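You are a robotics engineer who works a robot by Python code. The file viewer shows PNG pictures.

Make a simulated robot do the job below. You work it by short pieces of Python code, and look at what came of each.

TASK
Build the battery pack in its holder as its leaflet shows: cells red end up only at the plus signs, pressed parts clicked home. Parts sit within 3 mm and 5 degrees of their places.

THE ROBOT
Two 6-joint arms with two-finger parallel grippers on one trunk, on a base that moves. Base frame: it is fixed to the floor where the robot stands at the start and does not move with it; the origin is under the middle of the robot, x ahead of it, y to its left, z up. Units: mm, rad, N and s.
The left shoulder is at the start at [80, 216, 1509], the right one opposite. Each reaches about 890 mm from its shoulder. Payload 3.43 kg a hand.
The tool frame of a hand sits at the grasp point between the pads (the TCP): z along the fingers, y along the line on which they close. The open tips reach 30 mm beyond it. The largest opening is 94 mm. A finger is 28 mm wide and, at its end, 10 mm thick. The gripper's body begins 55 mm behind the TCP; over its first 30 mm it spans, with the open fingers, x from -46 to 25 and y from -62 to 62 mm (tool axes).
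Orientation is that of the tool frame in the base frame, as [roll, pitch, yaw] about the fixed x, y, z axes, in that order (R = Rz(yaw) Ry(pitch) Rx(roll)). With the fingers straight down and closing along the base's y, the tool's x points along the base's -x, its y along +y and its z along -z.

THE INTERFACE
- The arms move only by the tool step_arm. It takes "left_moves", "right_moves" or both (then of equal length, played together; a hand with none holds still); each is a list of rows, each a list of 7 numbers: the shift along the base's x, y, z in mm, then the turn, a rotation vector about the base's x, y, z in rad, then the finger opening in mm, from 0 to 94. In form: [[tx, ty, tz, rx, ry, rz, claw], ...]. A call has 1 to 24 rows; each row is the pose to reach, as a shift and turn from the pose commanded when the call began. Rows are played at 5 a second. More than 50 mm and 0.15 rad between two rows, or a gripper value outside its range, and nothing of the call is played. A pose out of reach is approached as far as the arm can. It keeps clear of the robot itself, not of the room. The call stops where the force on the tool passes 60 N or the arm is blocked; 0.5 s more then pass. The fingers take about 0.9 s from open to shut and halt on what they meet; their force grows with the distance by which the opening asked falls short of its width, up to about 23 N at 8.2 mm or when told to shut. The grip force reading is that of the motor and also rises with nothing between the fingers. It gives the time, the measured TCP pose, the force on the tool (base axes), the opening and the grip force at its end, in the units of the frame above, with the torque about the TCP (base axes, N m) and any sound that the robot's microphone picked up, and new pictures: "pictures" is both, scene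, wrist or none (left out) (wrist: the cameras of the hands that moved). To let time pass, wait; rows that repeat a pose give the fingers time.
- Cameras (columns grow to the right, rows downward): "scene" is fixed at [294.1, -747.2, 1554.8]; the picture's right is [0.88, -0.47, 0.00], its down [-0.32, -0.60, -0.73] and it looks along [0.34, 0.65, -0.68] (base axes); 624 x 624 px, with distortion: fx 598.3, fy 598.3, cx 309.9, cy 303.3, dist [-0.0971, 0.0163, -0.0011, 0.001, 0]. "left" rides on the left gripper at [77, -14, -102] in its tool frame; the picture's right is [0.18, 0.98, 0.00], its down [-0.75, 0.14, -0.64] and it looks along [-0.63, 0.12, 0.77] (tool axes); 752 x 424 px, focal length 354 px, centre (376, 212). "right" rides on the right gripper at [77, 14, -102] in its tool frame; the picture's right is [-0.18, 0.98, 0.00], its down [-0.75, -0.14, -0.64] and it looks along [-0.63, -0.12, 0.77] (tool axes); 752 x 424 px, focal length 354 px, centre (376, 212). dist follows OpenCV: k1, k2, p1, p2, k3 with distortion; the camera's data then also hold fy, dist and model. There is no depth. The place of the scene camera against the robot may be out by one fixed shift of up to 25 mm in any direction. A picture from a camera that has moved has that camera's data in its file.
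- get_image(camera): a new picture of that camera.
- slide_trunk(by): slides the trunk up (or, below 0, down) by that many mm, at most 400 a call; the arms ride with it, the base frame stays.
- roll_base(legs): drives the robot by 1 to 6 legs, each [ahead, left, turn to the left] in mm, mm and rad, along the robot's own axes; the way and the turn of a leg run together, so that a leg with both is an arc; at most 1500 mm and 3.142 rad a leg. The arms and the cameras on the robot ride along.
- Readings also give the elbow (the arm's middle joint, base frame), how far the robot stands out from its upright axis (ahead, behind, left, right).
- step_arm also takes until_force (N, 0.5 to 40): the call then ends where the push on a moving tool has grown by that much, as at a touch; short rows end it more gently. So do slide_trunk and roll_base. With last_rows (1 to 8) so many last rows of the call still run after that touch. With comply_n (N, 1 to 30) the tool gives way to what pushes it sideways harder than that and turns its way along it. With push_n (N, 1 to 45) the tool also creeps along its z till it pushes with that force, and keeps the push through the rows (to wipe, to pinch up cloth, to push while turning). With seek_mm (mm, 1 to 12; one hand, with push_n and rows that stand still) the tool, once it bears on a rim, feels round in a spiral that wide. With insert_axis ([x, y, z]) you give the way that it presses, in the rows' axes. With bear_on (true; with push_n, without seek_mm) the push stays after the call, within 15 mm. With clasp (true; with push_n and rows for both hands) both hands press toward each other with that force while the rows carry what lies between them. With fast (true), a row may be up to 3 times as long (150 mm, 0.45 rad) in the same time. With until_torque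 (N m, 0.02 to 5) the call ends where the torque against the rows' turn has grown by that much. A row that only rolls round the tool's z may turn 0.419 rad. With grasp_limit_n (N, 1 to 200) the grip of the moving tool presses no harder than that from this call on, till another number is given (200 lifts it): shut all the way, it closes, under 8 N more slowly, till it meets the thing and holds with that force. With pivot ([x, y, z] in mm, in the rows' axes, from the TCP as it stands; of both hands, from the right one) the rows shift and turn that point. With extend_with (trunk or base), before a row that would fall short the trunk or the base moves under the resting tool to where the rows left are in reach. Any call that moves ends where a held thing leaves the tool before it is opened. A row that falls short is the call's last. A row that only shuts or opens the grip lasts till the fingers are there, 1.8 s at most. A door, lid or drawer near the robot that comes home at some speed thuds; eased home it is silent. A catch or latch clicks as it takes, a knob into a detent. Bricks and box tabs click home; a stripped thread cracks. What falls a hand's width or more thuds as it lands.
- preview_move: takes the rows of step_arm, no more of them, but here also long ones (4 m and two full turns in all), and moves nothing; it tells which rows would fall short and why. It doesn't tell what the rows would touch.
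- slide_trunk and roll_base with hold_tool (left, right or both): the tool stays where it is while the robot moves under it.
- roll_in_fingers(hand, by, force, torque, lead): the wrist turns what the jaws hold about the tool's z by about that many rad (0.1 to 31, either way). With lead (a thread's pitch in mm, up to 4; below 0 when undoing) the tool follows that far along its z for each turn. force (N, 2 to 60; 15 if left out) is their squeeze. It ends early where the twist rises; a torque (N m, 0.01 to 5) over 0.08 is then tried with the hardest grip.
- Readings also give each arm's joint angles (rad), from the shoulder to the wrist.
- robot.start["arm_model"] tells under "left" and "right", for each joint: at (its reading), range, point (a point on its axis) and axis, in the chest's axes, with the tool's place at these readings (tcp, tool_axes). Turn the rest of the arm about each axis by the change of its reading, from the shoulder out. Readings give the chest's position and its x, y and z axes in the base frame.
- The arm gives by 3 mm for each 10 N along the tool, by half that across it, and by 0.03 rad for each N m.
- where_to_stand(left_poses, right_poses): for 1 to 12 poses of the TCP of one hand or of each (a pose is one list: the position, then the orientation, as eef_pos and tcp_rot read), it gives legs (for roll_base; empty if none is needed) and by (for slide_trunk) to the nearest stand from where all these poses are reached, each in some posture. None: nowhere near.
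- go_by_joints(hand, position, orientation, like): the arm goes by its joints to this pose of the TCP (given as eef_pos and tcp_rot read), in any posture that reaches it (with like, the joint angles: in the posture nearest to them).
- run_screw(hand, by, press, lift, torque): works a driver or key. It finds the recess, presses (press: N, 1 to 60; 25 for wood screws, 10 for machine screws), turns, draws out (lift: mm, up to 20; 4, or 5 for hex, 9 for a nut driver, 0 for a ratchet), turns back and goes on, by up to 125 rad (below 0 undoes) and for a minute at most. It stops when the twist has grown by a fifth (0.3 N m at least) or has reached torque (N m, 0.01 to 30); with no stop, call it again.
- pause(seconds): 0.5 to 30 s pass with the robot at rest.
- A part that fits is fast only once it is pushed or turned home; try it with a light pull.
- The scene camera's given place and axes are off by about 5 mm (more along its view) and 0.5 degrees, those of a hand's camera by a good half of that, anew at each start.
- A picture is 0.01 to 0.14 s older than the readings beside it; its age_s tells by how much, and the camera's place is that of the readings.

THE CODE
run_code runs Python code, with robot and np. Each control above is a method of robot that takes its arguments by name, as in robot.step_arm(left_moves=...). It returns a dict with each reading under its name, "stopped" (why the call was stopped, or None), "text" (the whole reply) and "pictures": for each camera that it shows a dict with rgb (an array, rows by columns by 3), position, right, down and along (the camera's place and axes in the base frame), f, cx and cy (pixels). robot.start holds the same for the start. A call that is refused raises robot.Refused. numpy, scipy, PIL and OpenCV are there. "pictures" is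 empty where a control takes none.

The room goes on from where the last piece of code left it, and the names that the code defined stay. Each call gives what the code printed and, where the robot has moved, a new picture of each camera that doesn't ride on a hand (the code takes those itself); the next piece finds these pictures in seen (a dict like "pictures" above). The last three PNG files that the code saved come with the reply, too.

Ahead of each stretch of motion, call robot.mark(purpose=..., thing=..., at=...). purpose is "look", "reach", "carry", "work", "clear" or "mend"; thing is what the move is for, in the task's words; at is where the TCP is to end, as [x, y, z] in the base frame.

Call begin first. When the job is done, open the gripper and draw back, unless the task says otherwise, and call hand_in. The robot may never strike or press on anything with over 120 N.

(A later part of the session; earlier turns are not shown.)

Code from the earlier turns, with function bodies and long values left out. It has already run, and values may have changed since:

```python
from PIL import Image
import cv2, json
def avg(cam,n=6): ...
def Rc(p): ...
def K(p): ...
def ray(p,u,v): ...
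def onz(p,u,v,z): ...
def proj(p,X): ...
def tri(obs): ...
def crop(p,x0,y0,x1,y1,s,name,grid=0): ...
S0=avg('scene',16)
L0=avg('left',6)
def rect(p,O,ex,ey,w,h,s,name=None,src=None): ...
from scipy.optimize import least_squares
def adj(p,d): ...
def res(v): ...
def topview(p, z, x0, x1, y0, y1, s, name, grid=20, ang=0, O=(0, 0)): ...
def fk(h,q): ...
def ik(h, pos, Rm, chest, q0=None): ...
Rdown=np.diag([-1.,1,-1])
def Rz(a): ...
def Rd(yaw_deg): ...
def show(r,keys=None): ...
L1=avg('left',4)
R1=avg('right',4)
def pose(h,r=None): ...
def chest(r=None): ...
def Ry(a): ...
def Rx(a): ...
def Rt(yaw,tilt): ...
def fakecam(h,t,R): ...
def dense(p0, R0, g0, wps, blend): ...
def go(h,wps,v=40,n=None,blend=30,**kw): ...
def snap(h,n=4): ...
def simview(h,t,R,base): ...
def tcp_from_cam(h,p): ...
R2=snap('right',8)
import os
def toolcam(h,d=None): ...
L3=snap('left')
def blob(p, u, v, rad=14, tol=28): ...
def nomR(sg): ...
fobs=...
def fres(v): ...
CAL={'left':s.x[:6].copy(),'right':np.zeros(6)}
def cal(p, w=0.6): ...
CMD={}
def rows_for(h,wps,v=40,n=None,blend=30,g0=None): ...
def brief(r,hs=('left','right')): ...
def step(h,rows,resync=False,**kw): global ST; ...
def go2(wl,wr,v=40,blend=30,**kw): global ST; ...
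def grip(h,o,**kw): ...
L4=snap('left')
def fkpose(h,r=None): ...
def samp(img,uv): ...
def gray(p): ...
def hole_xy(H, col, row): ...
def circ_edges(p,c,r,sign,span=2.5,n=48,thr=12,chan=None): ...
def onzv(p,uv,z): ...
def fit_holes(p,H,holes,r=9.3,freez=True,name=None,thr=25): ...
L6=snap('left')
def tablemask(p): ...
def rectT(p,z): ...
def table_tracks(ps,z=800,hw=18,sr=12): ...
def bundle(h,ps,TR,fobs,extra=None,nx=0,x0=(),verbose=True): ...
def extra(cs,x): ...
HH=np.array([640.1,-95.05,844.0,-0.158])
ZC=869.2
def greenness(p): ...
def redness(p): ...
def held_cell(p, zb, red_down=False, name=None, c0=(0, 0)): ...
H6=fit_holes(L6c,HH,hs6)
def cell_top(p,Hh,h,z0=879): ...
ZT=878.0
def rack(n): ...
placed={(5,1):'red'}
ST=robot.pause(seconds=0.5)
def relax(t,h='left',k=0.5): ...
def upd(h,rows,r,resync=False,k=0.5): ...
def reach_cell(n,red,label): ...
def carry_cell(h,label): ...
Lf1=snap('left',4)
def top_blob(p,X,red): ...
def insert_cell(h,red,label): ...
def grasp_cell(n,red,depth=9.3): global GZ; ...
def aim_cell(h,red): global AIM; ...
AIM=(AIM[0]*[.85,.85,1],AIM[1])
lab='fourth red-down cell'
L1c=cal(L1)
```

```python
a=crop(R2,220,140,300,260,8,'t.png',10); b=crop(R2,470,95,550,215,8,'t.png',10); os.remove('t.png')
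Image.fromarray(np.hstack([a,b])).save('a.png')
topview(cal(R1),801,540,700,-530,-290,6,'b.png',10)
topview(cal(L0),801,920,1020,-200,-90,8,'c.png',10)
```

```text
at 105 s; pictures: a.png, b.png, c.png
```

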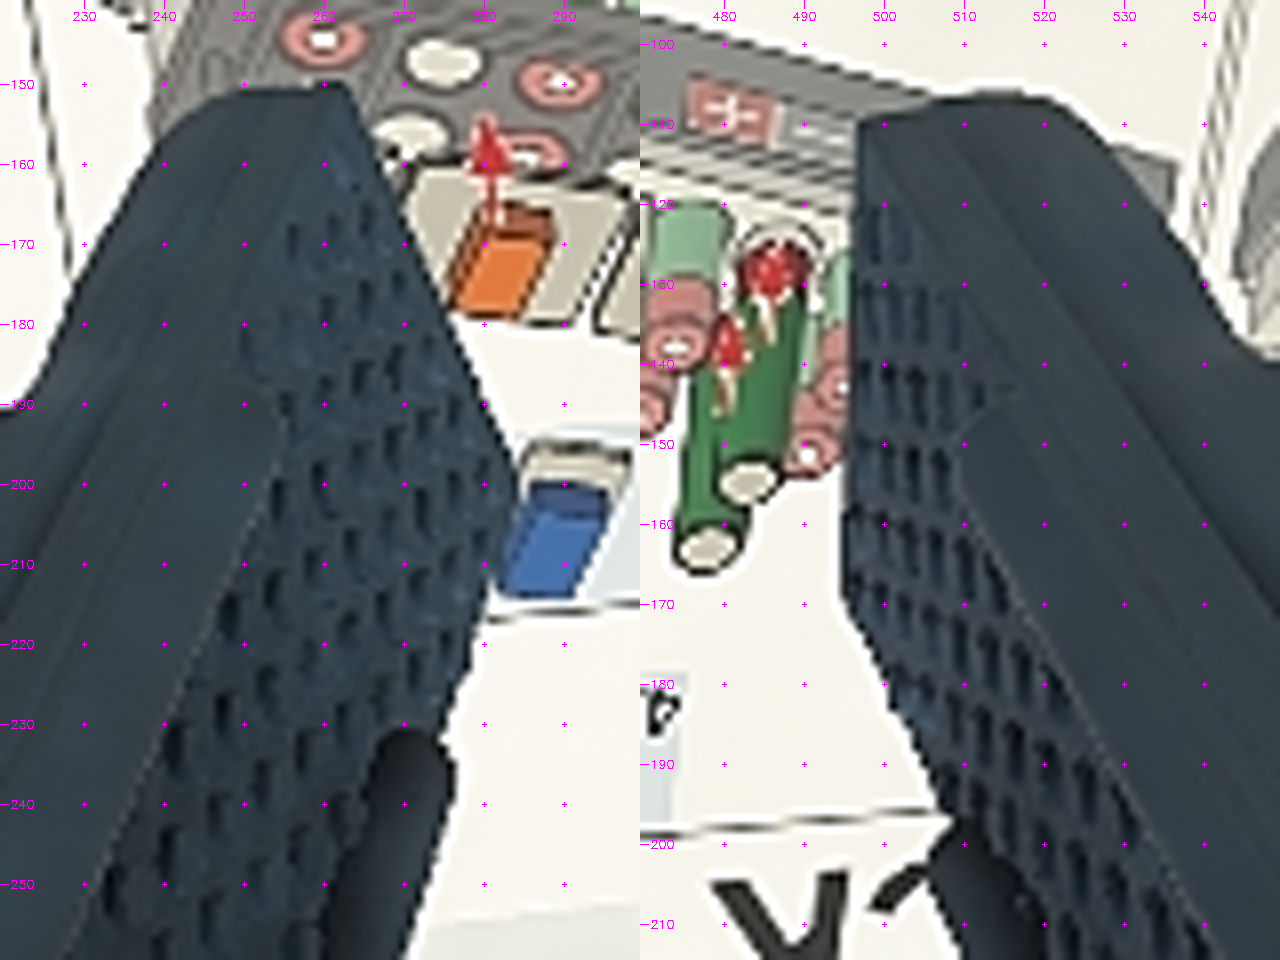

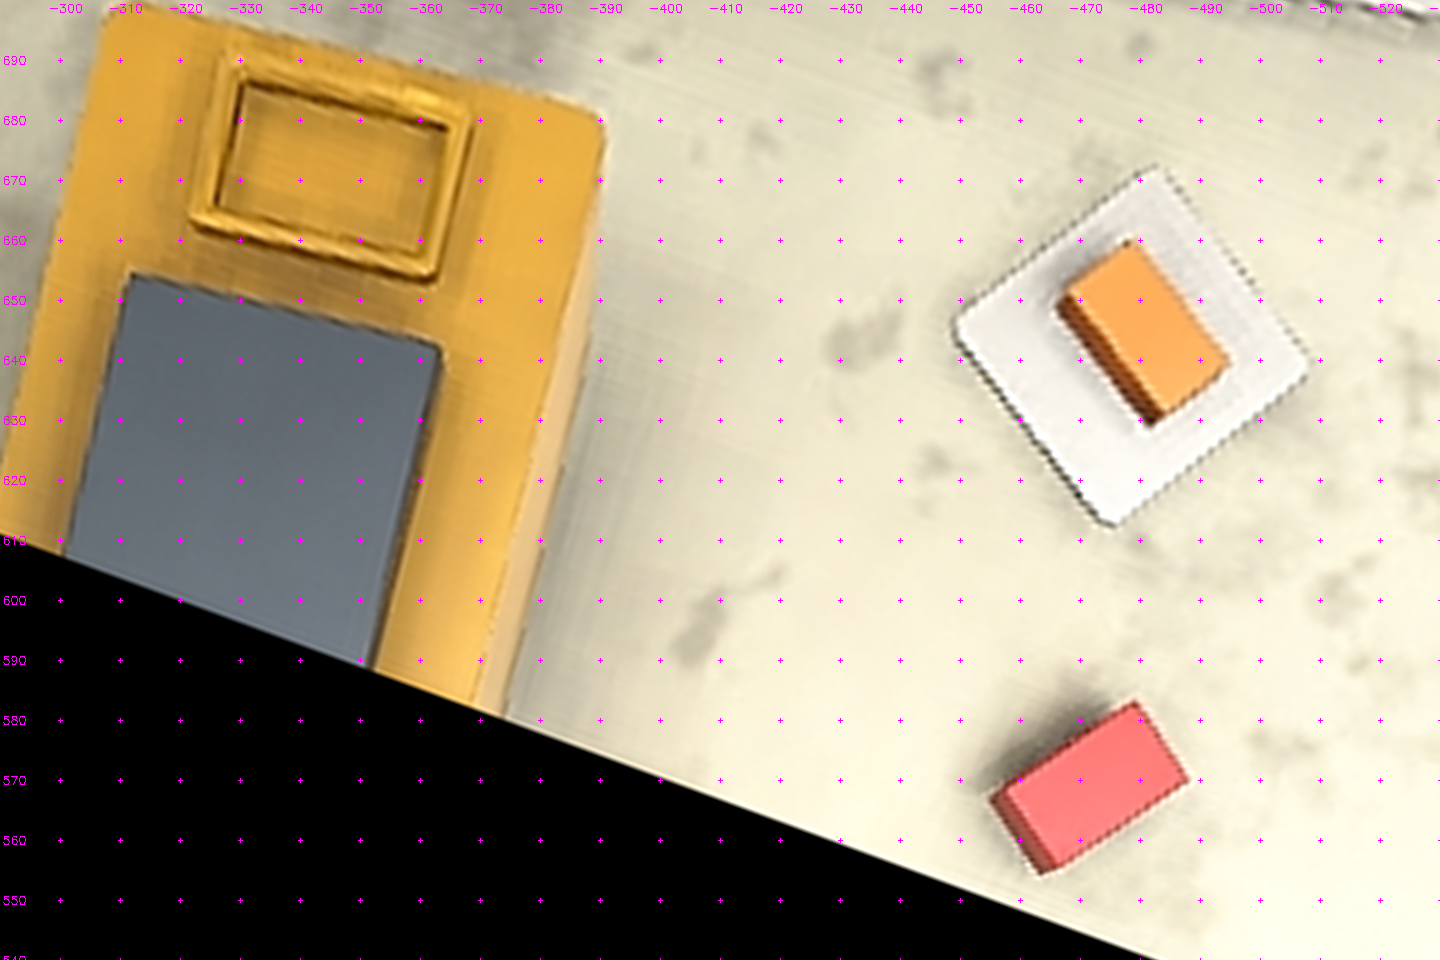

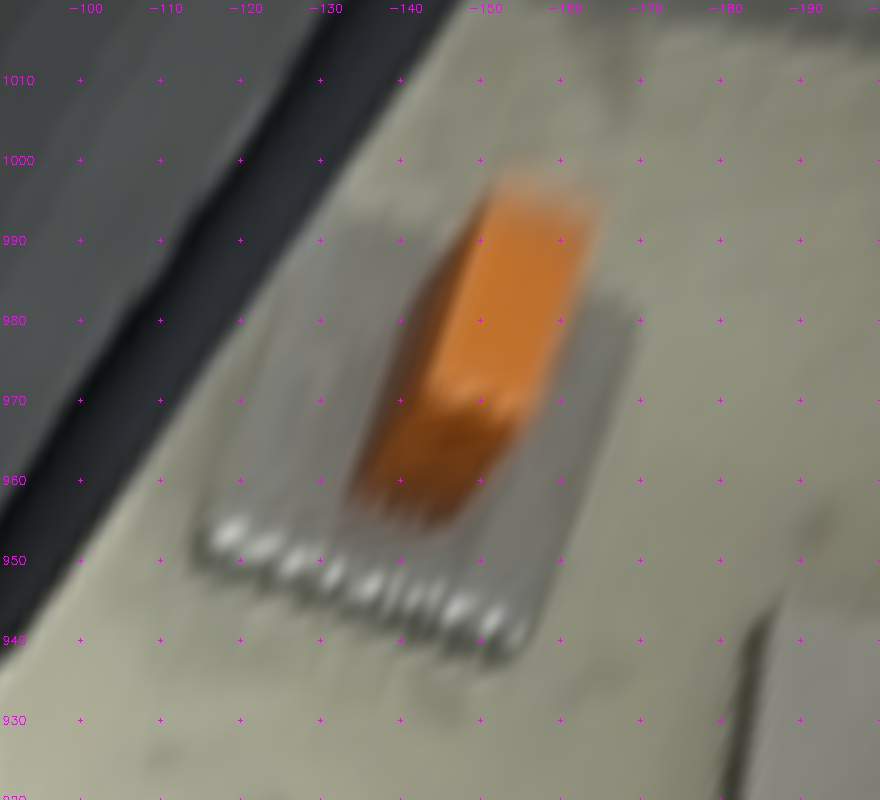

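```python
fobsR=[(94,1,-1,(262.3,149.8)),(94,-1,-1,(284.3,199.5)),(94,1,1,(496.3,110)),(94,-1,1,(494.7,169.3))]
def fresR(v):
    c=toolcam('right',v[:6]); r=[]
    for o,sx,sy,uv in fobsR: r+=list((proj(c,[sx*13.69,sy*(o/2+.88),29.64])[0]-uv)/0.5)
    return np.r_[r,v[:3]/2,v[3:6]/0.004]
s=least_squares(fresR,np.zeros(6)); CAL['right']=s.x.copy(); print(s.x.round(4),s.cost,toolcam('right',s.x)['position'])
ch=chest(); print(ch); SH=110*np.array([np.cos(ch[3]),np.sin(ch[3]),0]); ch2=ch+np.r_[SH,0]
def Rside(yaw,lean): # closing axis at yaw+90, hand leaning about that axis
    return Rz(np.radians(yaw))@Ry(np.radians(lean))@Rdown
tests=[('left',(872.5,8.3,831),Rd(-97.3)),('left',(872.5,8.3,950),Rd(-97.3)),('left',(640,-95,900),Rd(81)),('left',(640,-95,950),Rd(81)),
('left',(965,-142,832),Rd(-19)),('left',(968,-132,832),Rt(-109,20)),('left',(968,-132,930),Rt(-109,20)),('left',(646,-50,912),Rt(-99,20)),('left',(646,-50,960),Rt(-99,20)),('left',(760,-17,831),Rd(-99)),('left',(825,-122,845),Rd(-99)),
('right',(642,-478,831),Rd(37)),('right',(642,-478,950),Rd(37)),('right',(537,-253,831),Rd(10)),('right',(640,-110,950),Rd(-9)),('right',(590,-340,1040),Rd(-13)),('right',(640,-95,1040),Rd(81))]
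for h,p,Rm in tests:
    ok=[z for z in range(1329,1510,20) if ik(h,p,Rm,np.array([ch2[0],ch2[1],z,ch2[3]]))[1]<1]
    q,e,Pj=ik(h,p,Rm,np.array([ch2[0],ch2[1],max(ok) if ok else 1400,ch2[3]]))
    print(h,p,(min(ok),max(ok)) if ok else None,q.round(2),Pj[3].round(),Pj[5].round())
```

```text
[-1.1180e+00 -1.9524e+00  1.5340e-01 -3.0000e-04  6.0000e-04  4.6000e-03] 3.3187579184547387 [  78.58243487   13.16089728 -100.62987025]
[ 2.34500000e+02 -1.17100000e+02  1.50830000e+03 -1.66874883e-01]
left (872.5, 8.3, 831) (1329, 1509) [ 0.03  0.26  0.    1.01  0.   -1.26 -1.56] [ 584.   47. 1168.] [ 873.    8. 1036.]
left (872.5, 8.3, 950) (1409, 1509) [ 0.03  0.17  0.    1.5   0.   -1.68 -1.56] [ 556.   51. 1159.] [ 873.    8. 1155.]
left (640, -95, 900) (1369, 1509) [-0.55 -0.31  0.    1.84  0.   -1.54  2.13] [ 402.  113. 1152.] [ 640.  -95. 1105.]
left (640, -95, 950) (1429, 1509) [-0.55 -0.32  0.    2.01  0.   -1.69  2.13] [ 399.  115. 1153.] [ 640.  -95. 1155.]
left (965, -142, 832) (1329, 1429) [-0.22  0.68  0.    0.57  0.   -1.25  0.05] [ 696.  -33. 1172.] [ 965. -142. 1037.]
left (968, -132, 832) (1329, 1429) [-0.07  0.76  0.    0.37  0.37 -1.19 -1.81] [ 7.260e+02 -1.000e+00  1.192e+03] [ 991.  -66. 1025.]
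left (968, -132, 930) (1329, 1509) [-0.07  0.68  0.    0.6   0.36 -1.33 -1.76] [ 706.    4. 1249.] [ 991.  -66. 1123.]
left (646, -50, 912) (1349, 1509) [-0.05 -0.41  0.    1.92  0.35 -1.49 -1.53] [ 350.   88. 1162.] [ 657.   19. 1105.]
left (646, -50, 960) (1389, 1509) [-0.05 -0.42  0.    2.08  0.35 -1.63 -1.48] [ 345.   89. 1164.] [ 657.   19. 1153.]
left (760, -17, 831) (1329, 1509) [-0.09 -0.07  0.    1.41  0.   -1.34 -1.47] [ 470.   61. 1145.] [ 760.  -17. 1036.]
left (825, -122, 845) (1329, 1509) [-0.3   0.21  0.    1.11  0.   -1.33 -1.26] [ 558.   13. 1163.] [ 825. -122. 1050.]
right (642, -478, 831) (1329, 1509) [ 0.26 -0.15  0.    1.49 -0.   -1.34 -1.07] [ 369. -353. 1145.] [ 642. -478. 1036.]
right (642, -478, 950) (1429, 1509) [ 0.26 -0.21  0.    1.92 -0.   -1.71 -1.07] [ 351. -345. 1147.] [ 642. -478. 1155.]
right (537, -253, 831) (1329, 1509) [-0.79 -0.4   0.    1.69  0.   -1.28  0.45] [ 298. -424. 1161.] [ 537. -253. 1036.]
right (640, -110, 950) (1429, 1509) [-0.95  0.    0.    1.71  0.   -1.71  0.94] [ 413. -335. 1147.] [ 640. -110. 1155.]
right (590, -340, 1040) (1509, 1509) [-0.27 -0.39  0.    2.34 -0.   -1.96  0.33] [ 284. -372. 1160.] [ 590. -340. 1245.]
right (640, -95, 1040) (1509, 1509) [-0.98  0.07  0.    1.92  0.   -1.99 -0.6 ] [ 429. -316. 1150.] [ 640.  -95. 1245.]
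at 105 s; pictures: none, as the robot has not moved
```

```python
FR=np.array([872.5,8.3,0]); p0=CMD['left'][0]
robot.mark(purpose='reach',thing='top frame (right hand: near orange plate)',at=[872.5,8.3,950])
go2([((p0[0],p0[1],945),None,34),(FR+[0,0,950]-SH,Rd(-97.3),72)],[(np.array([642,-478,950])-SH,Rd(37),30)],v=40,blend=25)
r=robot.roll_base(legs=[[110,0,0]]); ST=r; brief(r); print(r['robot x, y, heading'])
for h in ('left','right'): CMD[h]=pose(h)
L9=snap('left'); R3=snap('right'); crop(L9,0,0,752,424,2,'a.png'); crop(R3,0,0,752,424,2,'b.png')
```

```text
left t 108.9 pos [764.1, 26.7, 948.5] rot [3.136, 0.001, 1.446] F [-0.5, -1.5, -0.8] T [0.05, -0.02, -0.02] open 72.3 grip 0.0
right t 108.9 pos [531.2, -459.5, 951.7] rot [3.141, 0.004, -2.498] F [0.2, 0.0, -0.6] T [-0.01, -0.01, -0.02] open 31.3 grip 0.1
   meas-cmd [ 0.1  0.1 -1.5] [-0.0017 -0.0054  0.0026]
   meas-cmd [-2.3  0.2  1.7] [ 0.0029 -0.0028 -0.0022]
left t 110.3 pos [871.8, 7.4, 949.1] rot [3.141, 0.001, 1.445] F [0.6, -0.6, -0.3] T [-0.01, 0.0, -0.02] open 72.3 grip 0.0
right t 110.3 pos [639.6, -477.6, 950.2] rot [3.139, 0.001, -2.496] F [0.8, 0.1, 1.2] T [-0.01, 0.03, 0.0] open 30.0 grip 0.0
[341.4, -137.9, -0.167]
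at 110 s; pictures: scene, a.png, b.png
```

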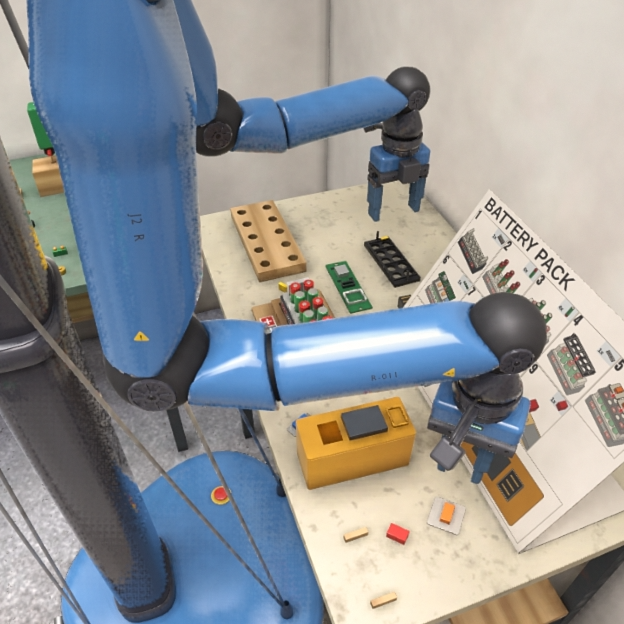

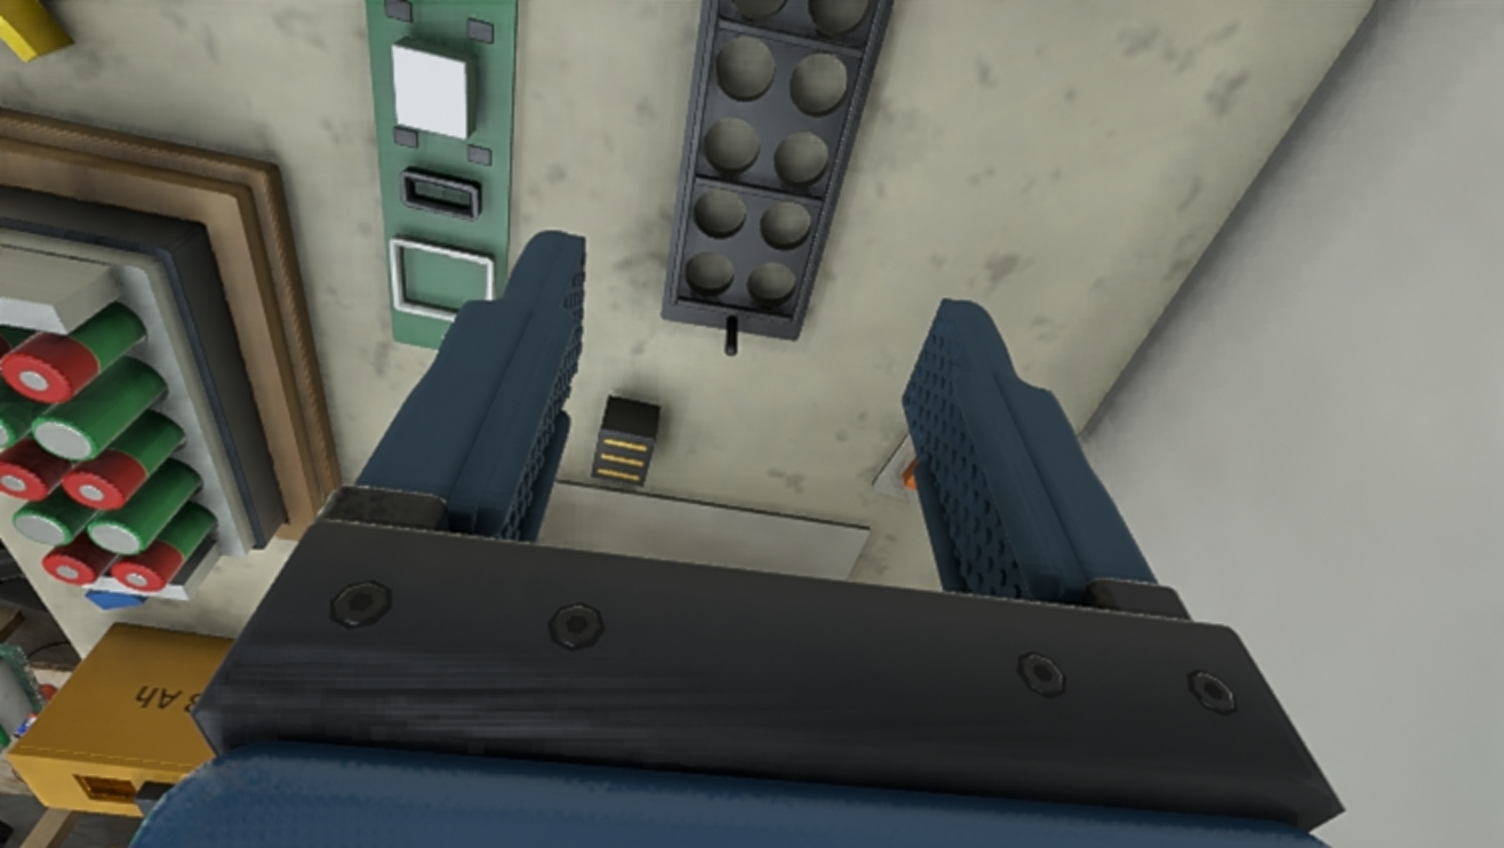

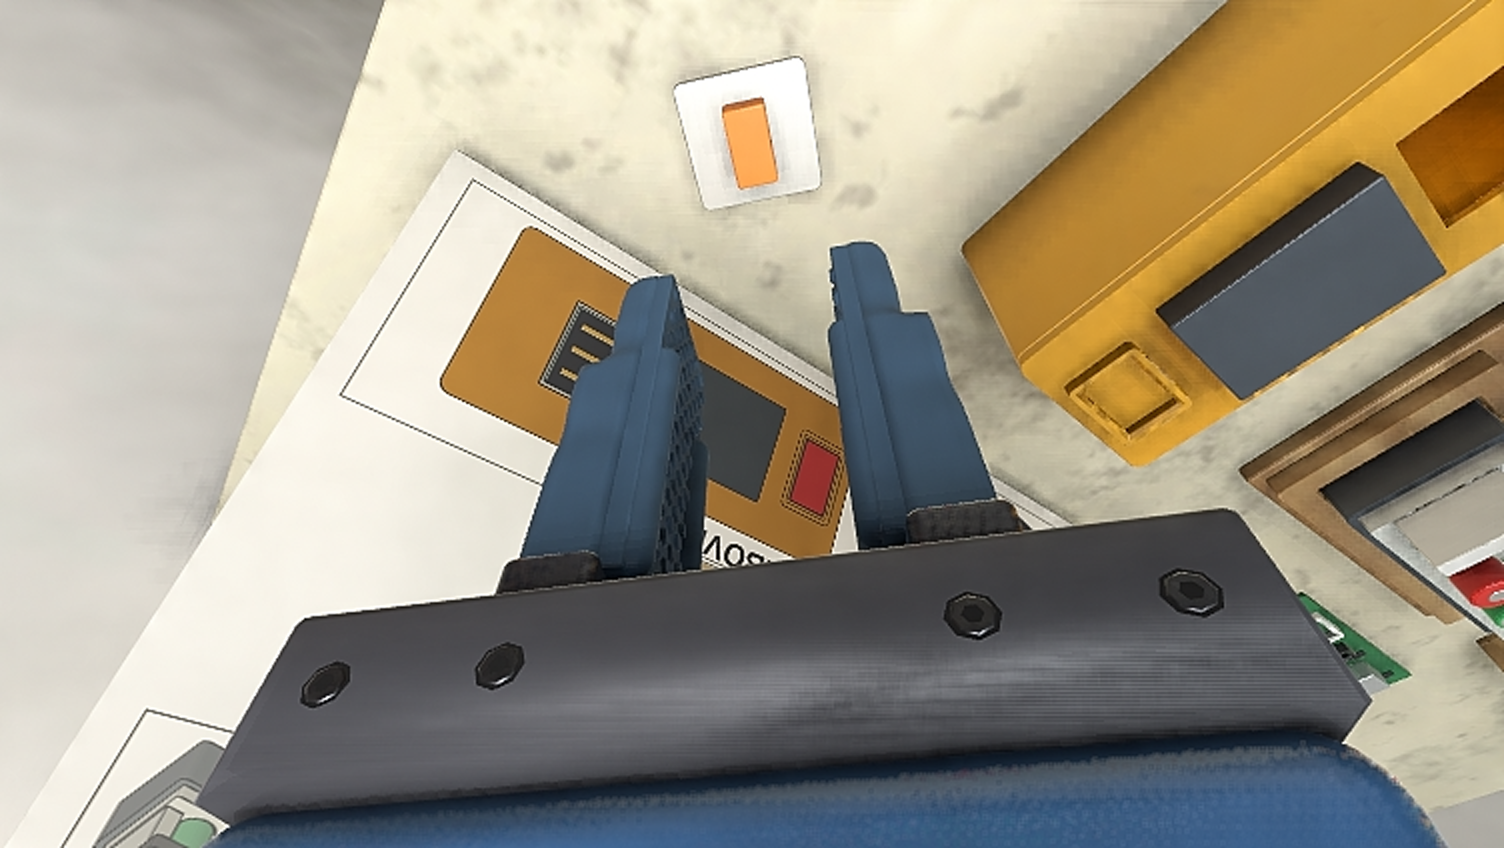

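```python
LP=[L0,L1,L3,L4,L6,L9,Lf1]
TR=table_tracks([cal(p) for p in LP]); print(len(TR),np.bincount([j for t in TR for j in t]))
v,cs=bundle('left',LP,TR,fobs,extra,x0=[640,-96,844,H6[3],9.3,24,869.5])
CAL['left']=v[:6].copy()
def withcam(p,c):
    q=cal(p); q.update(c); return q
L1b,L9b,L3b,Lf1b=withcam(L1,cs[1]),withcam(L9,cs[5]),withcam(L3,cs[2]),withcam(Lf1,cs[6])
im=topview(L9b,808,-45,45,-85,85,9,None,10,np.radians(-7.3),(872.5,8.3))
Image.fromarray((255*(im/255.)**.6).astype(np.uint8)).save('a.png')
topview(L9b,802,-35,35,-85,85,9,'b.png',10,np.radians(-9),(761,-15))
topview(Lf1b,802,-35,35,-85,85,9,'c.png',10,np.radians(-9),(761,-15))
```

```text
83 [ 5 70 26  8 25 26 40]
cal [-2.3561e+00 -2.6506e+00  2.4230e-01 -3.7000e-03 -5.6000e-03 -1.4000e-03] sd [0.1968 0.3893 0.913  0.001  0.0011 0.0012] finger [13.64 29.62  0.78] table z 799.52 0.97 cost 183.2 1226
cam in tool [  78.41  -16.66 -100.11]
[[ 0.2  0.1  0.7 -0.1 -0.2  0.3]
 [ 0.9 -1.4  0.  -0.9 -0.5 -0.1]
 [ 0.2  0.7 -0.4  0.1 -0.2  0.9]
 [-0.4  0.1 -0.1  0.2  0.3 -1.3]
 [-0.  -0.   0.2  0.3 -0.1 -0.1]
 [-0.7  0.3 -0.6  0.6  0.2  0.1]
 [-0.  -0.6  0.2  0.3  0.2  0.1]]
extra [ 6.40481e+02 -9.52440e+01  8.43522e+02 -1.58000e-01  9.35000e+00
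  2.39930e+01  8.68553e+02] [0.487 0.363 0.948 0.002 0.027 0.053 0.976]
at 110 s; pictures: a.png, b.png, c.png
```

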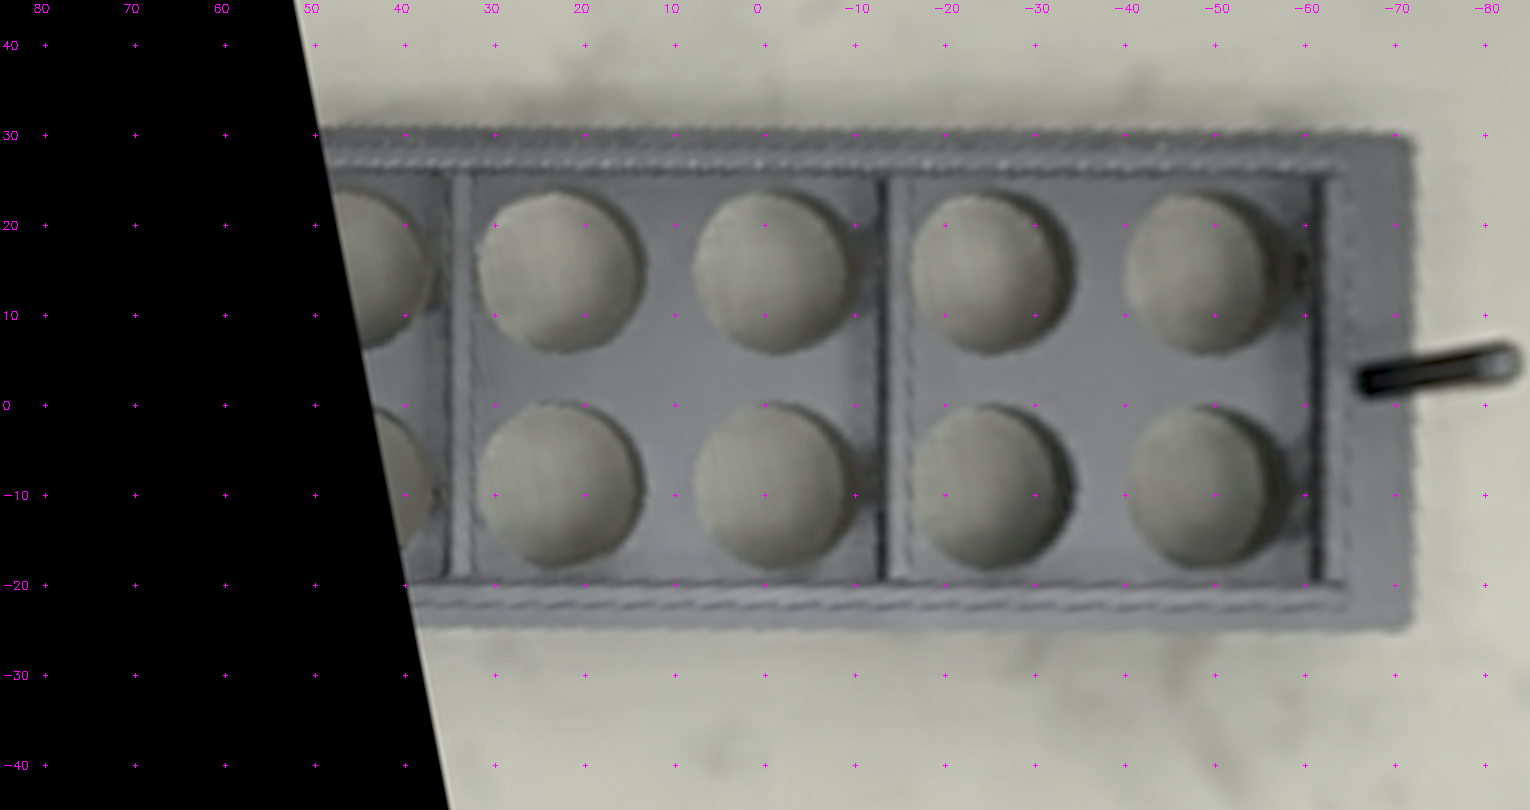

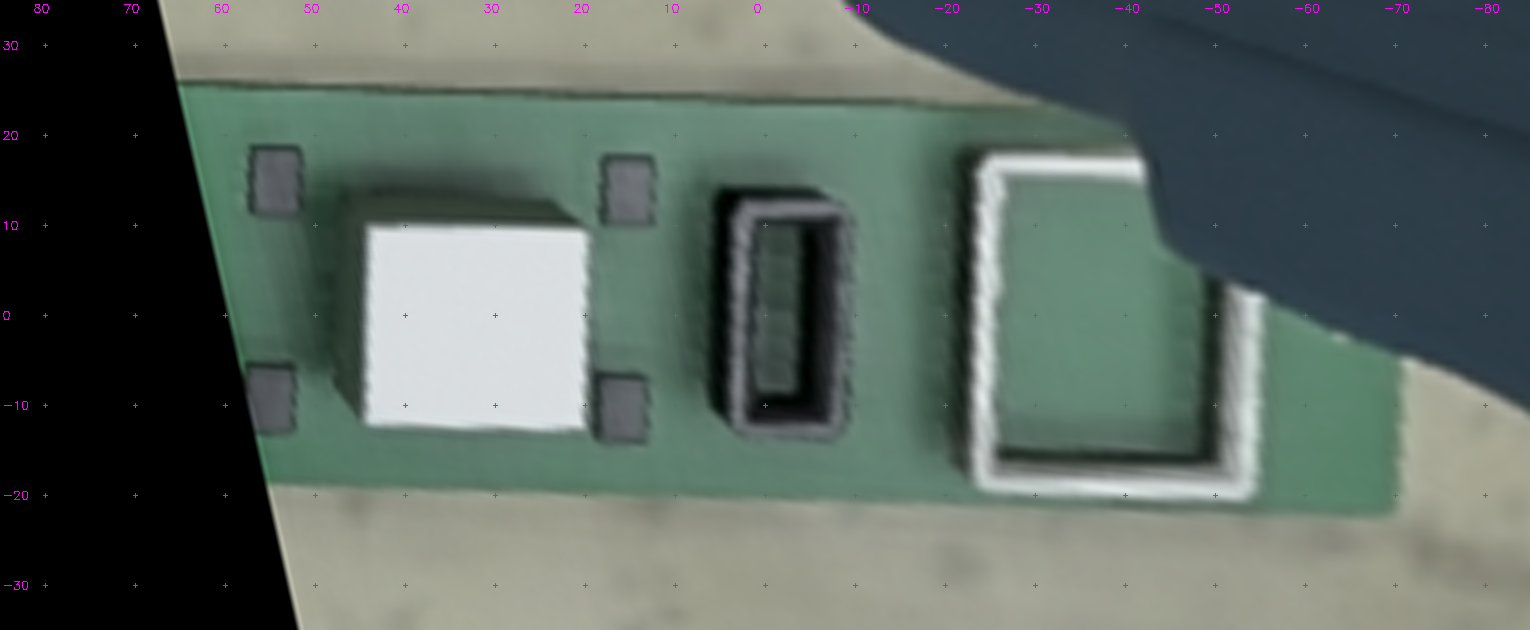

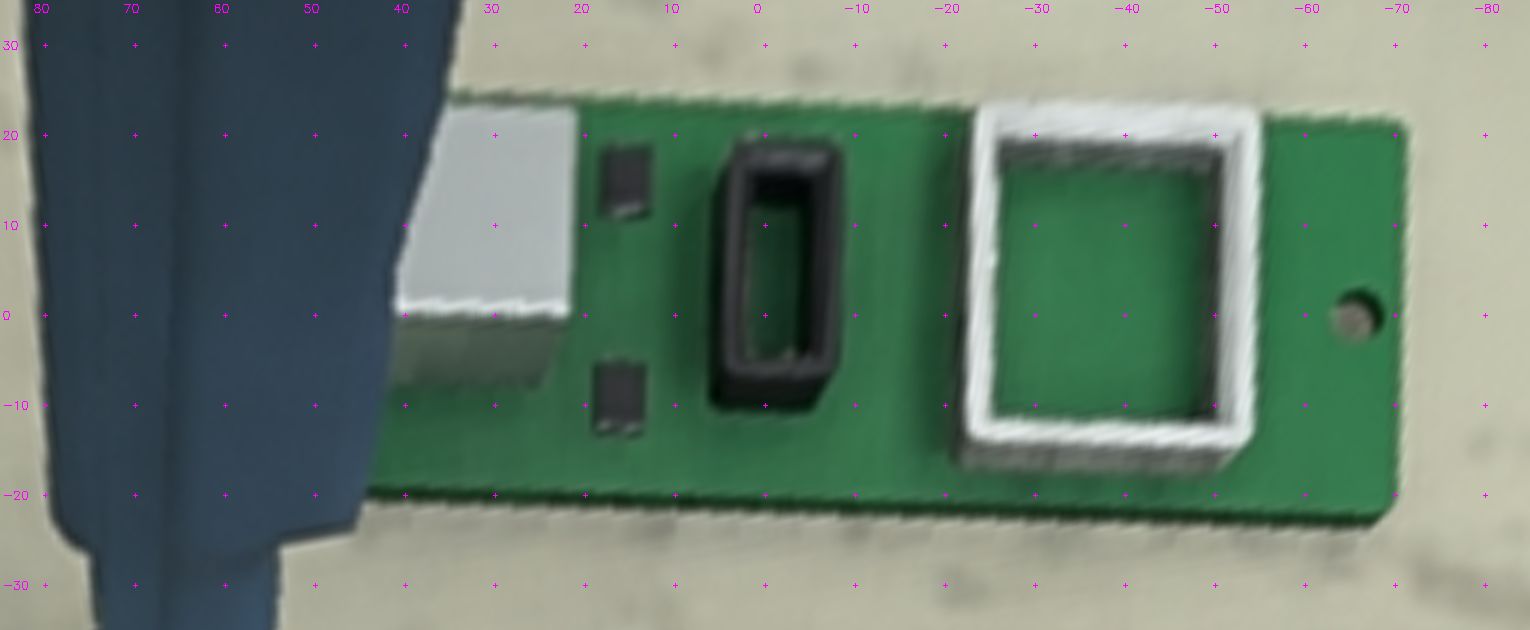

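```python
robot.mark(purpose='reach',thing='top frame',at=[875.3,6.6,830.5])
go('left',[((875.5,6.6,846),Rd(-97.4),72)],v=32)
L10=snap('left'); L10c=cal(L10); print(L10c['tcpb'][0])
def gam(im,g=.6): return (255*(im/255.)**g).astype(np.uint8)
Image.fromarray(gam(cv2.resize(L10['rgb'],None,fx=2,fy=2,interpolation=cv2.INTER_CUBIC),.8)).save('a.png')
Image.fromarray(gam(topview(L10c,806.5,-45,45,-85,85,9,None,10,np.radians(-7.4),(875.3,6.6)))).save('b.png')
```

```text
left t 111.8 pos [871.3, 8.9, 846.7] rot [3.139, 0.001, 1.445] F [0.1, -0.6, -1.0] T [-0.03, 0.0, -0.01] open 72.3 grip 0.1
   meas-cmd [-4.2  2.3  0.7] [-0.0013 -0.0024  0.0034]
[870.94259078   7.92106459 847.00421228]
at 112 s; pictures: scene, a.png, b.png
```

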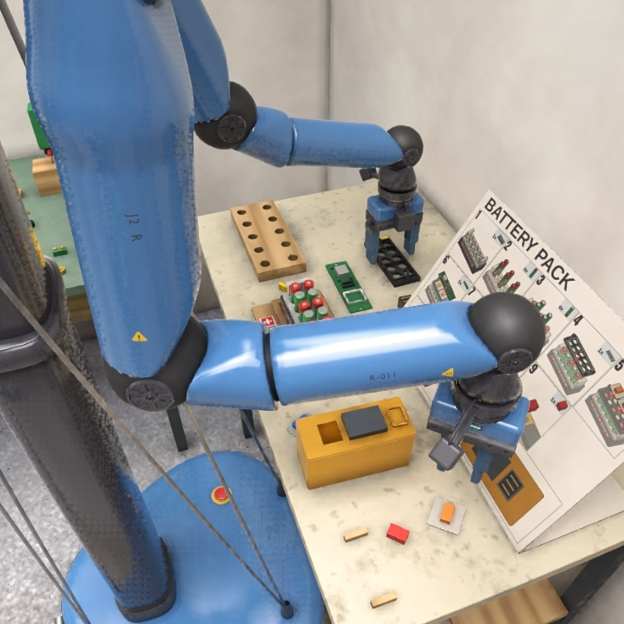

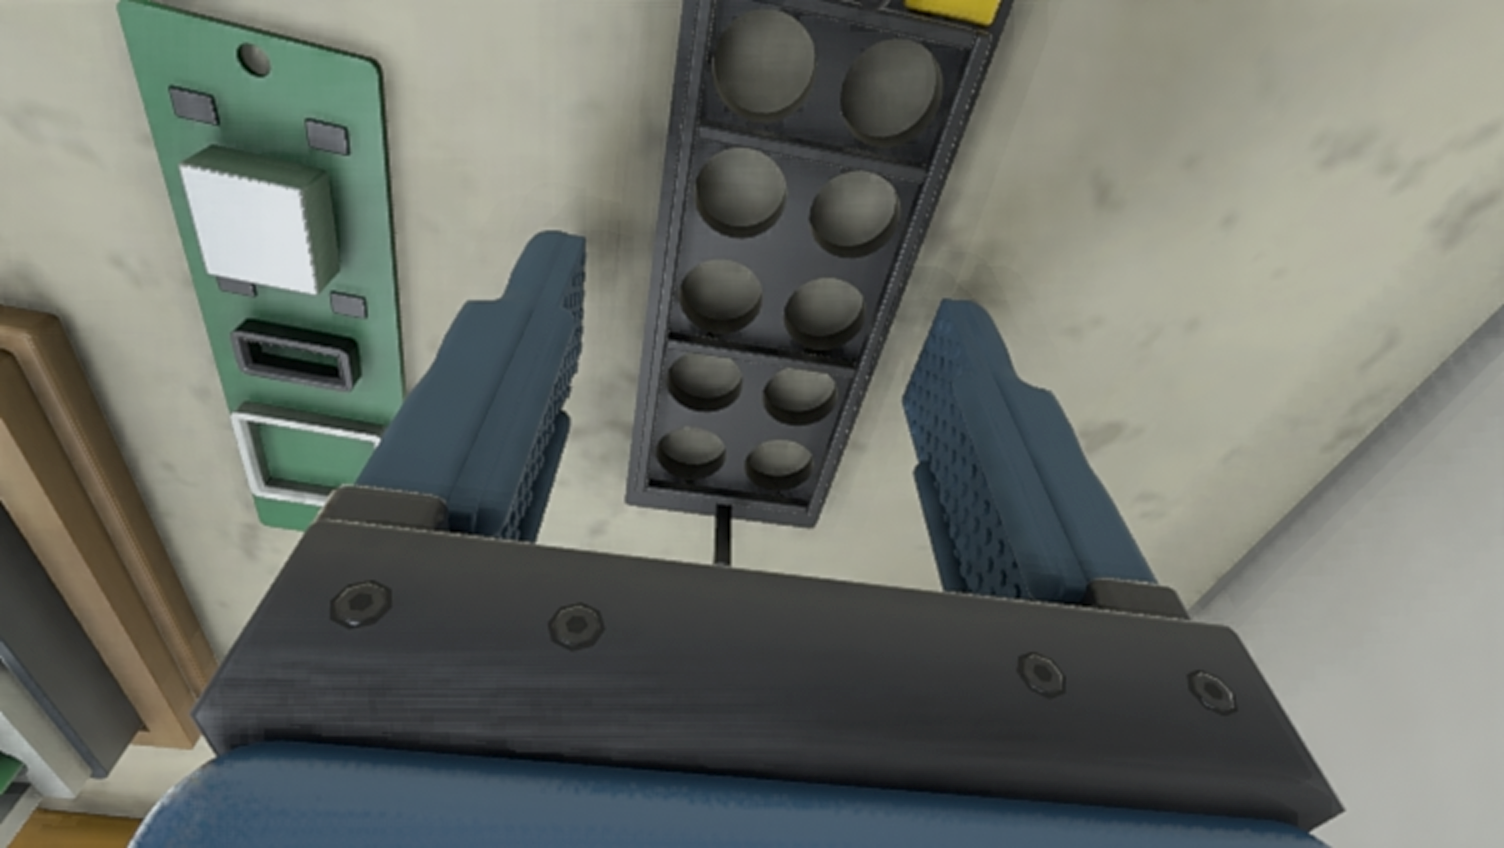

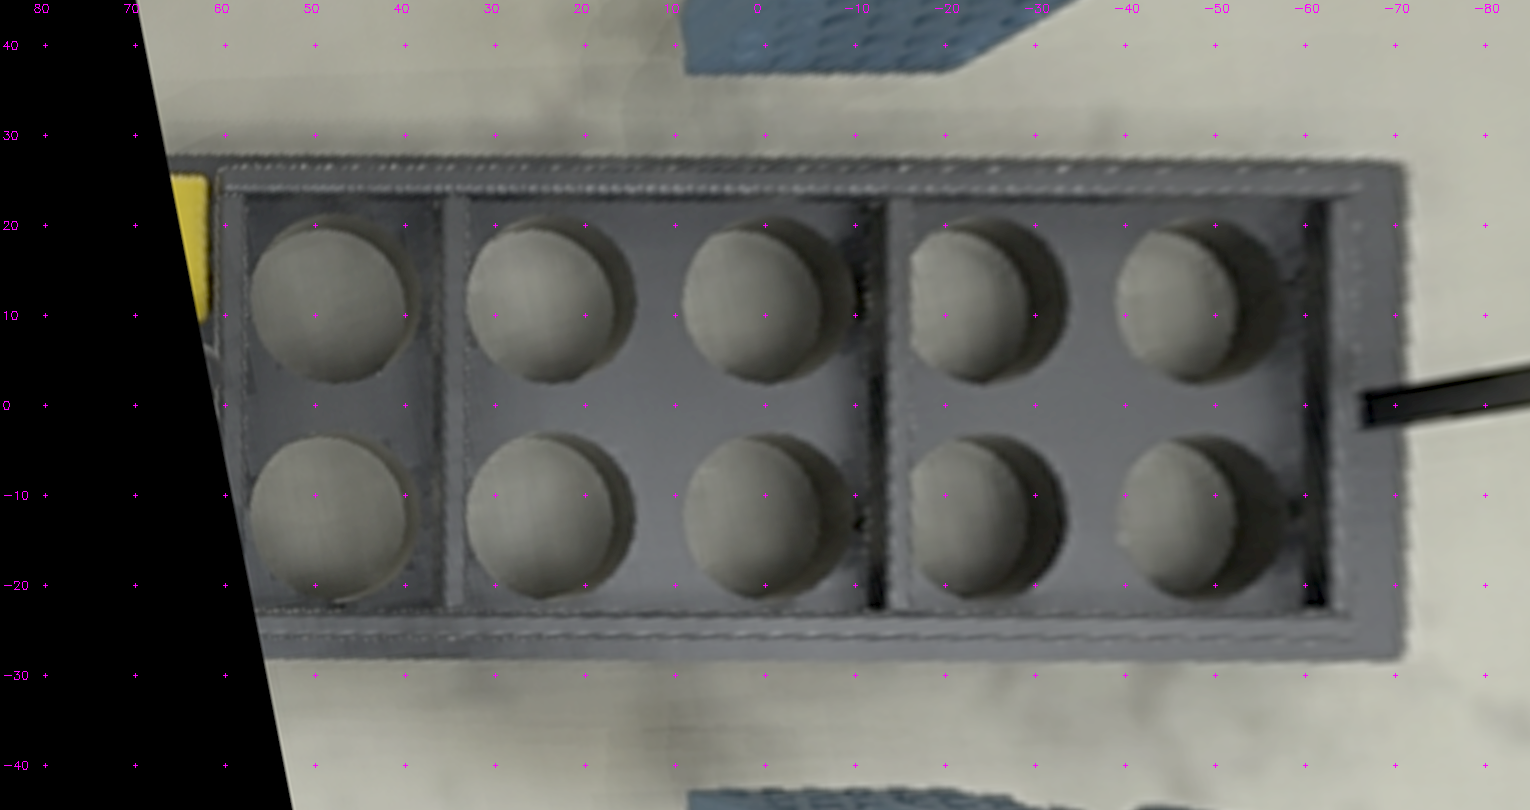

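```python
r=step('left',[[2.5,-1,-7,0,0,0,70],[3.5,-1.3,-13,0,0,0,68],[3.5,-1.3,-16.3,0,0,0,68]],until_force=4)
L11=snap('left'); L11c=cal(L11); print(L11c['tcpb'][0])
def toolview(p,z,x0,x1,y0,y1,s,name=None,grid=10,g=.7):
    # view of the plane tool z = z; picture up = -x of the tool, left = +y of the tool
    h=p['hand']; c=dict(p); c.update(toolcam(h,CAL[h]))
    im=rect(c,np.array([x0,y1,z],float),np.array([0,-1.,0]),np.array([1.,0,0]),y1-y0,x1-x0,s).copy(); im=gam(im,g)
    for x in np.arange(np.ceil(x0/grid)*grid,x1,grid):
        Y=int(round((x-x0)*s)); cv2.putText(im,str(int(x)),(2,Y+4),0,0.4,(255,0,255),1)
        for y in np.arange(np.ceil(y0/grid)*grid,y1,grid): cv2.drawMarker(im,(int(round((y1-y)*s)),Y),(255,0,255),0,5,1)
    for y in np.arange(np.ceil(y0/grid)*grid,y1,grid): cv2.putText(im,str(int(y)),(int((y1-y)*s)-12,12),0,0.4,(255,0,255),1)
    if name: Image.fromarray(im).save(name)
    return im
toolview(L11,23.8,-80,70,-45,45,8,'a.png');
```

```text
left t 113.2 pos [875.0, 7.5, 832.4] rot [3.139, 0.001, 1.445] F [0.3, -0.2, -0.2] T [0.0, 0.04, 0.0] open 67.6 grip 0.0
   meas-cmd [-1.9  1.   2.3] [-0.0007 -0.0012  0.0017]
[874.52517643   7.34514785 832.20755991]
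at 113 s; pictures: scene, a.png
```

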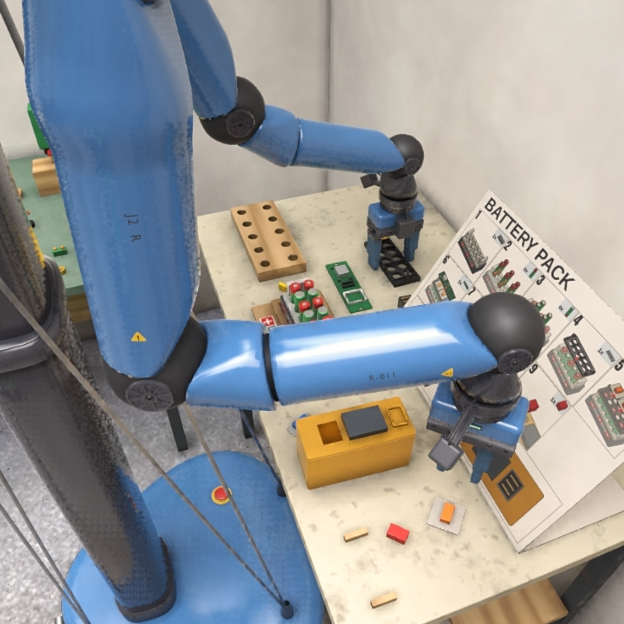

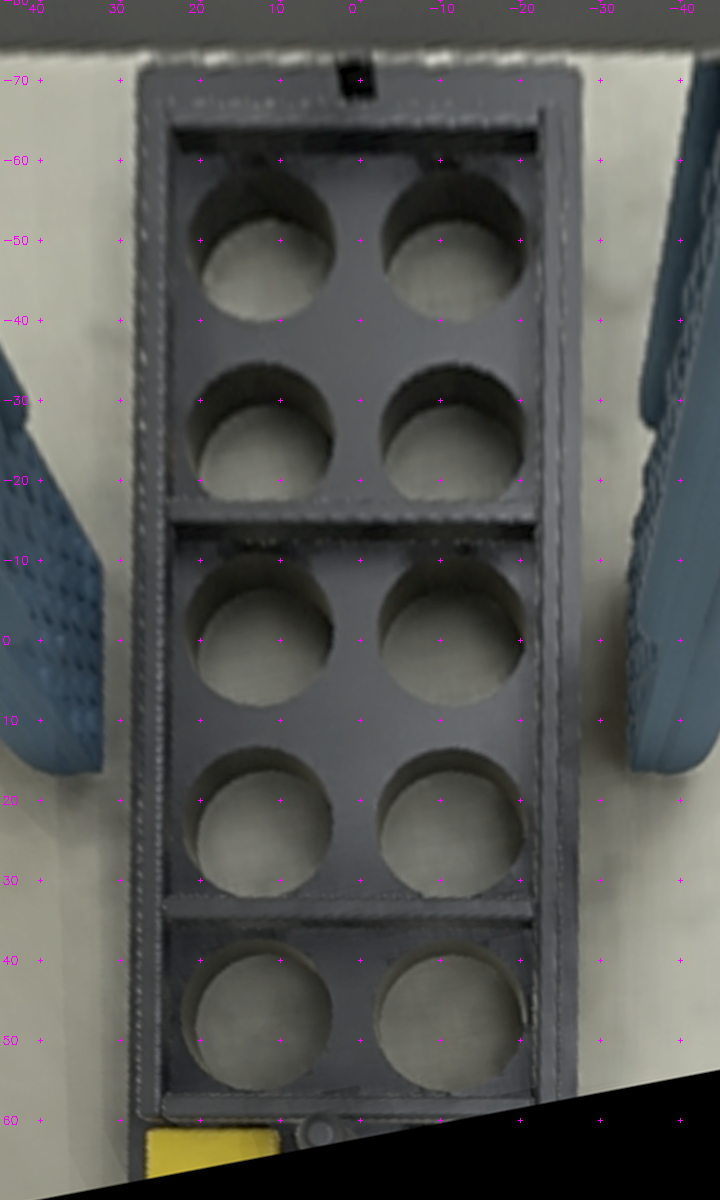

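```python
d=np.array([.4,-.6,-.5])
step('left',[[*d,0,0,0,46]]*4)
L12=snap('left'); toolview(L12,23.4,-80,70,-45,45,8,'a.png'); print(cal(L12)['tcpb'][0])
```

```text
left t 115.0 pos [875.8, 4.9, 830.5] rot [3.139, 0.001, 1.445] F [-0.4, -0.2, 0.2] T [0.04, -0.03, -0.01] open 55.9 grip 23.0
  stopped: None {'left_mean force': [-0.11, 0.11, 0.41], 'right_mean force': [-0.08, -0.06, -0.12]}
   meas-cmd [-0.6 -1.5 -0.2] [-0.0003 -0.0006  0.0008]
[875.22065621   5.34156019 831.11100567]
at 115 s; pictures: scene, a.png
```

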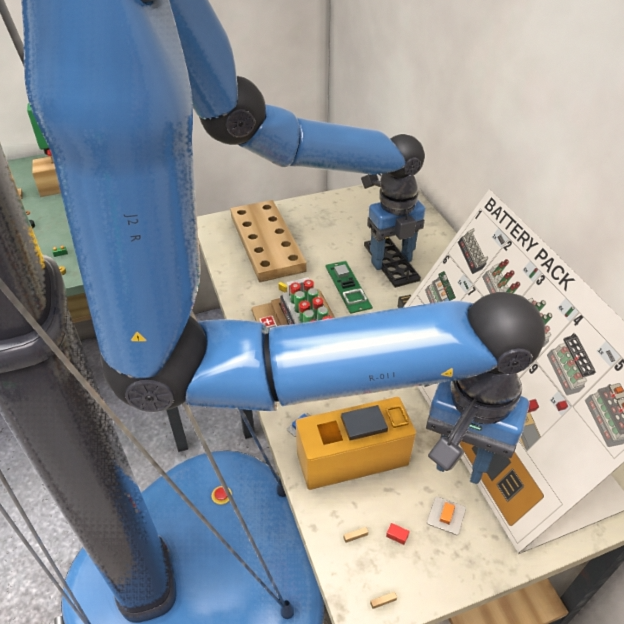

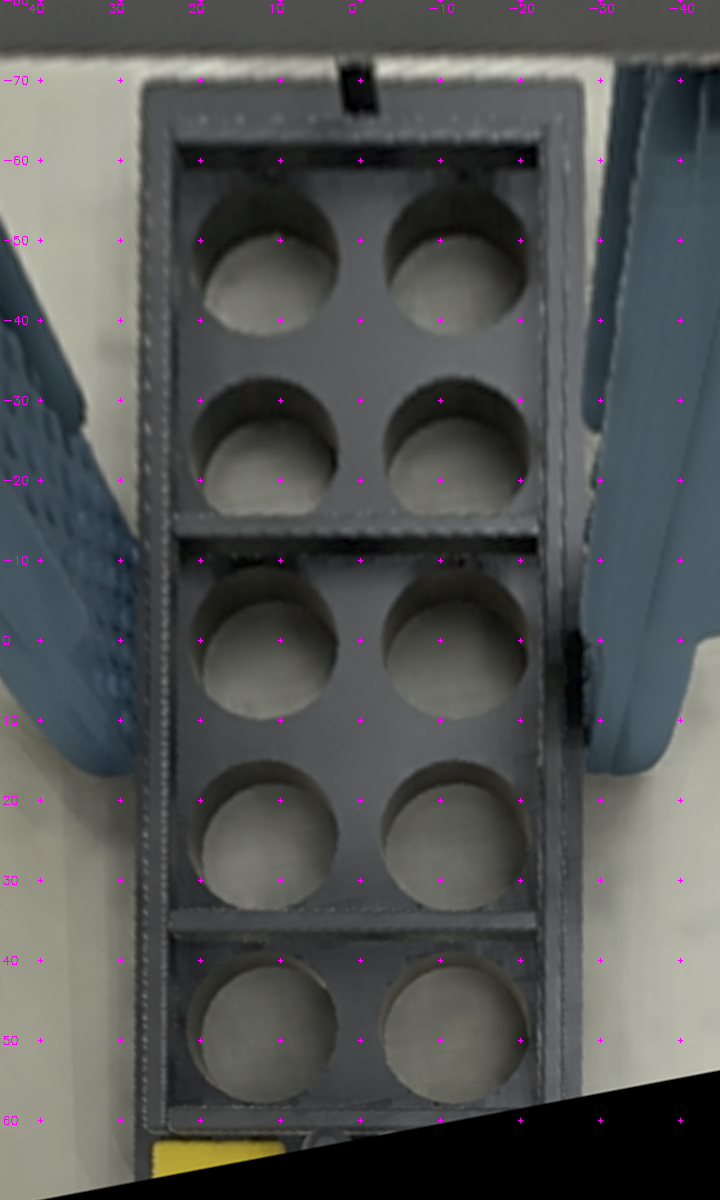

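```python
p0=CMD['left'][0]; tg=np.array([640.6,-95.8,920.5])
wps=[(p0+[0,0,13],None,46),((850,-5,902),Rd(-65),46),((750,-50,928),Rd(10),46),(tg+[0,0,5],Rd(80.9),46),(tg,None,46)]
rows=rows_for('left',wps,n=24,blend=[6,30,30,2]); print(np.abs(np.diff(np.r_[0,rows[:,5]])).max(),rows[-1])
print(robot.preview_move(left_moves=rows.tolist())['text'])
robot.mark(purpose='carry',thing='top frame',at=[640.3,-95.5,901])
step('left',rows)
L13=snap('left'); L13c=cal(L13); print(L13c['tcpb'][0])
Image.fromarray(gam(cv2.resize(L13['rgb'],None,fx=2,fy=2,interpolation=cv2.INTER_CUBIC),.8)).save('a.png')
toolview(L13,23.6,-80,70,-45,45,8,'b.png');
```

```text
0.14131973490655525 [-2.35475000e+02 -1.01437500e+02  8.98875000e+01 -3.29834834e-03
  1.84683692e-03  3.10898037e+00  4.60000000e+01]
every row is in reach
left t 120.2 pos [641.9, -96.4, 918.5] rot [3.141, 0.003, -1.727] F [-0.6, 0.1, -0.8] T [-0.03, -0.03, -0.01] open 55.9 grip 22.9
   meas-cmd [ 1.3 -0.6 -2. ] [0.0031 0.0001 0.0026]
[642.22819775 -96.30023478 919.49227014]
at 120 s; pictures: scene, a.png, b.png
```

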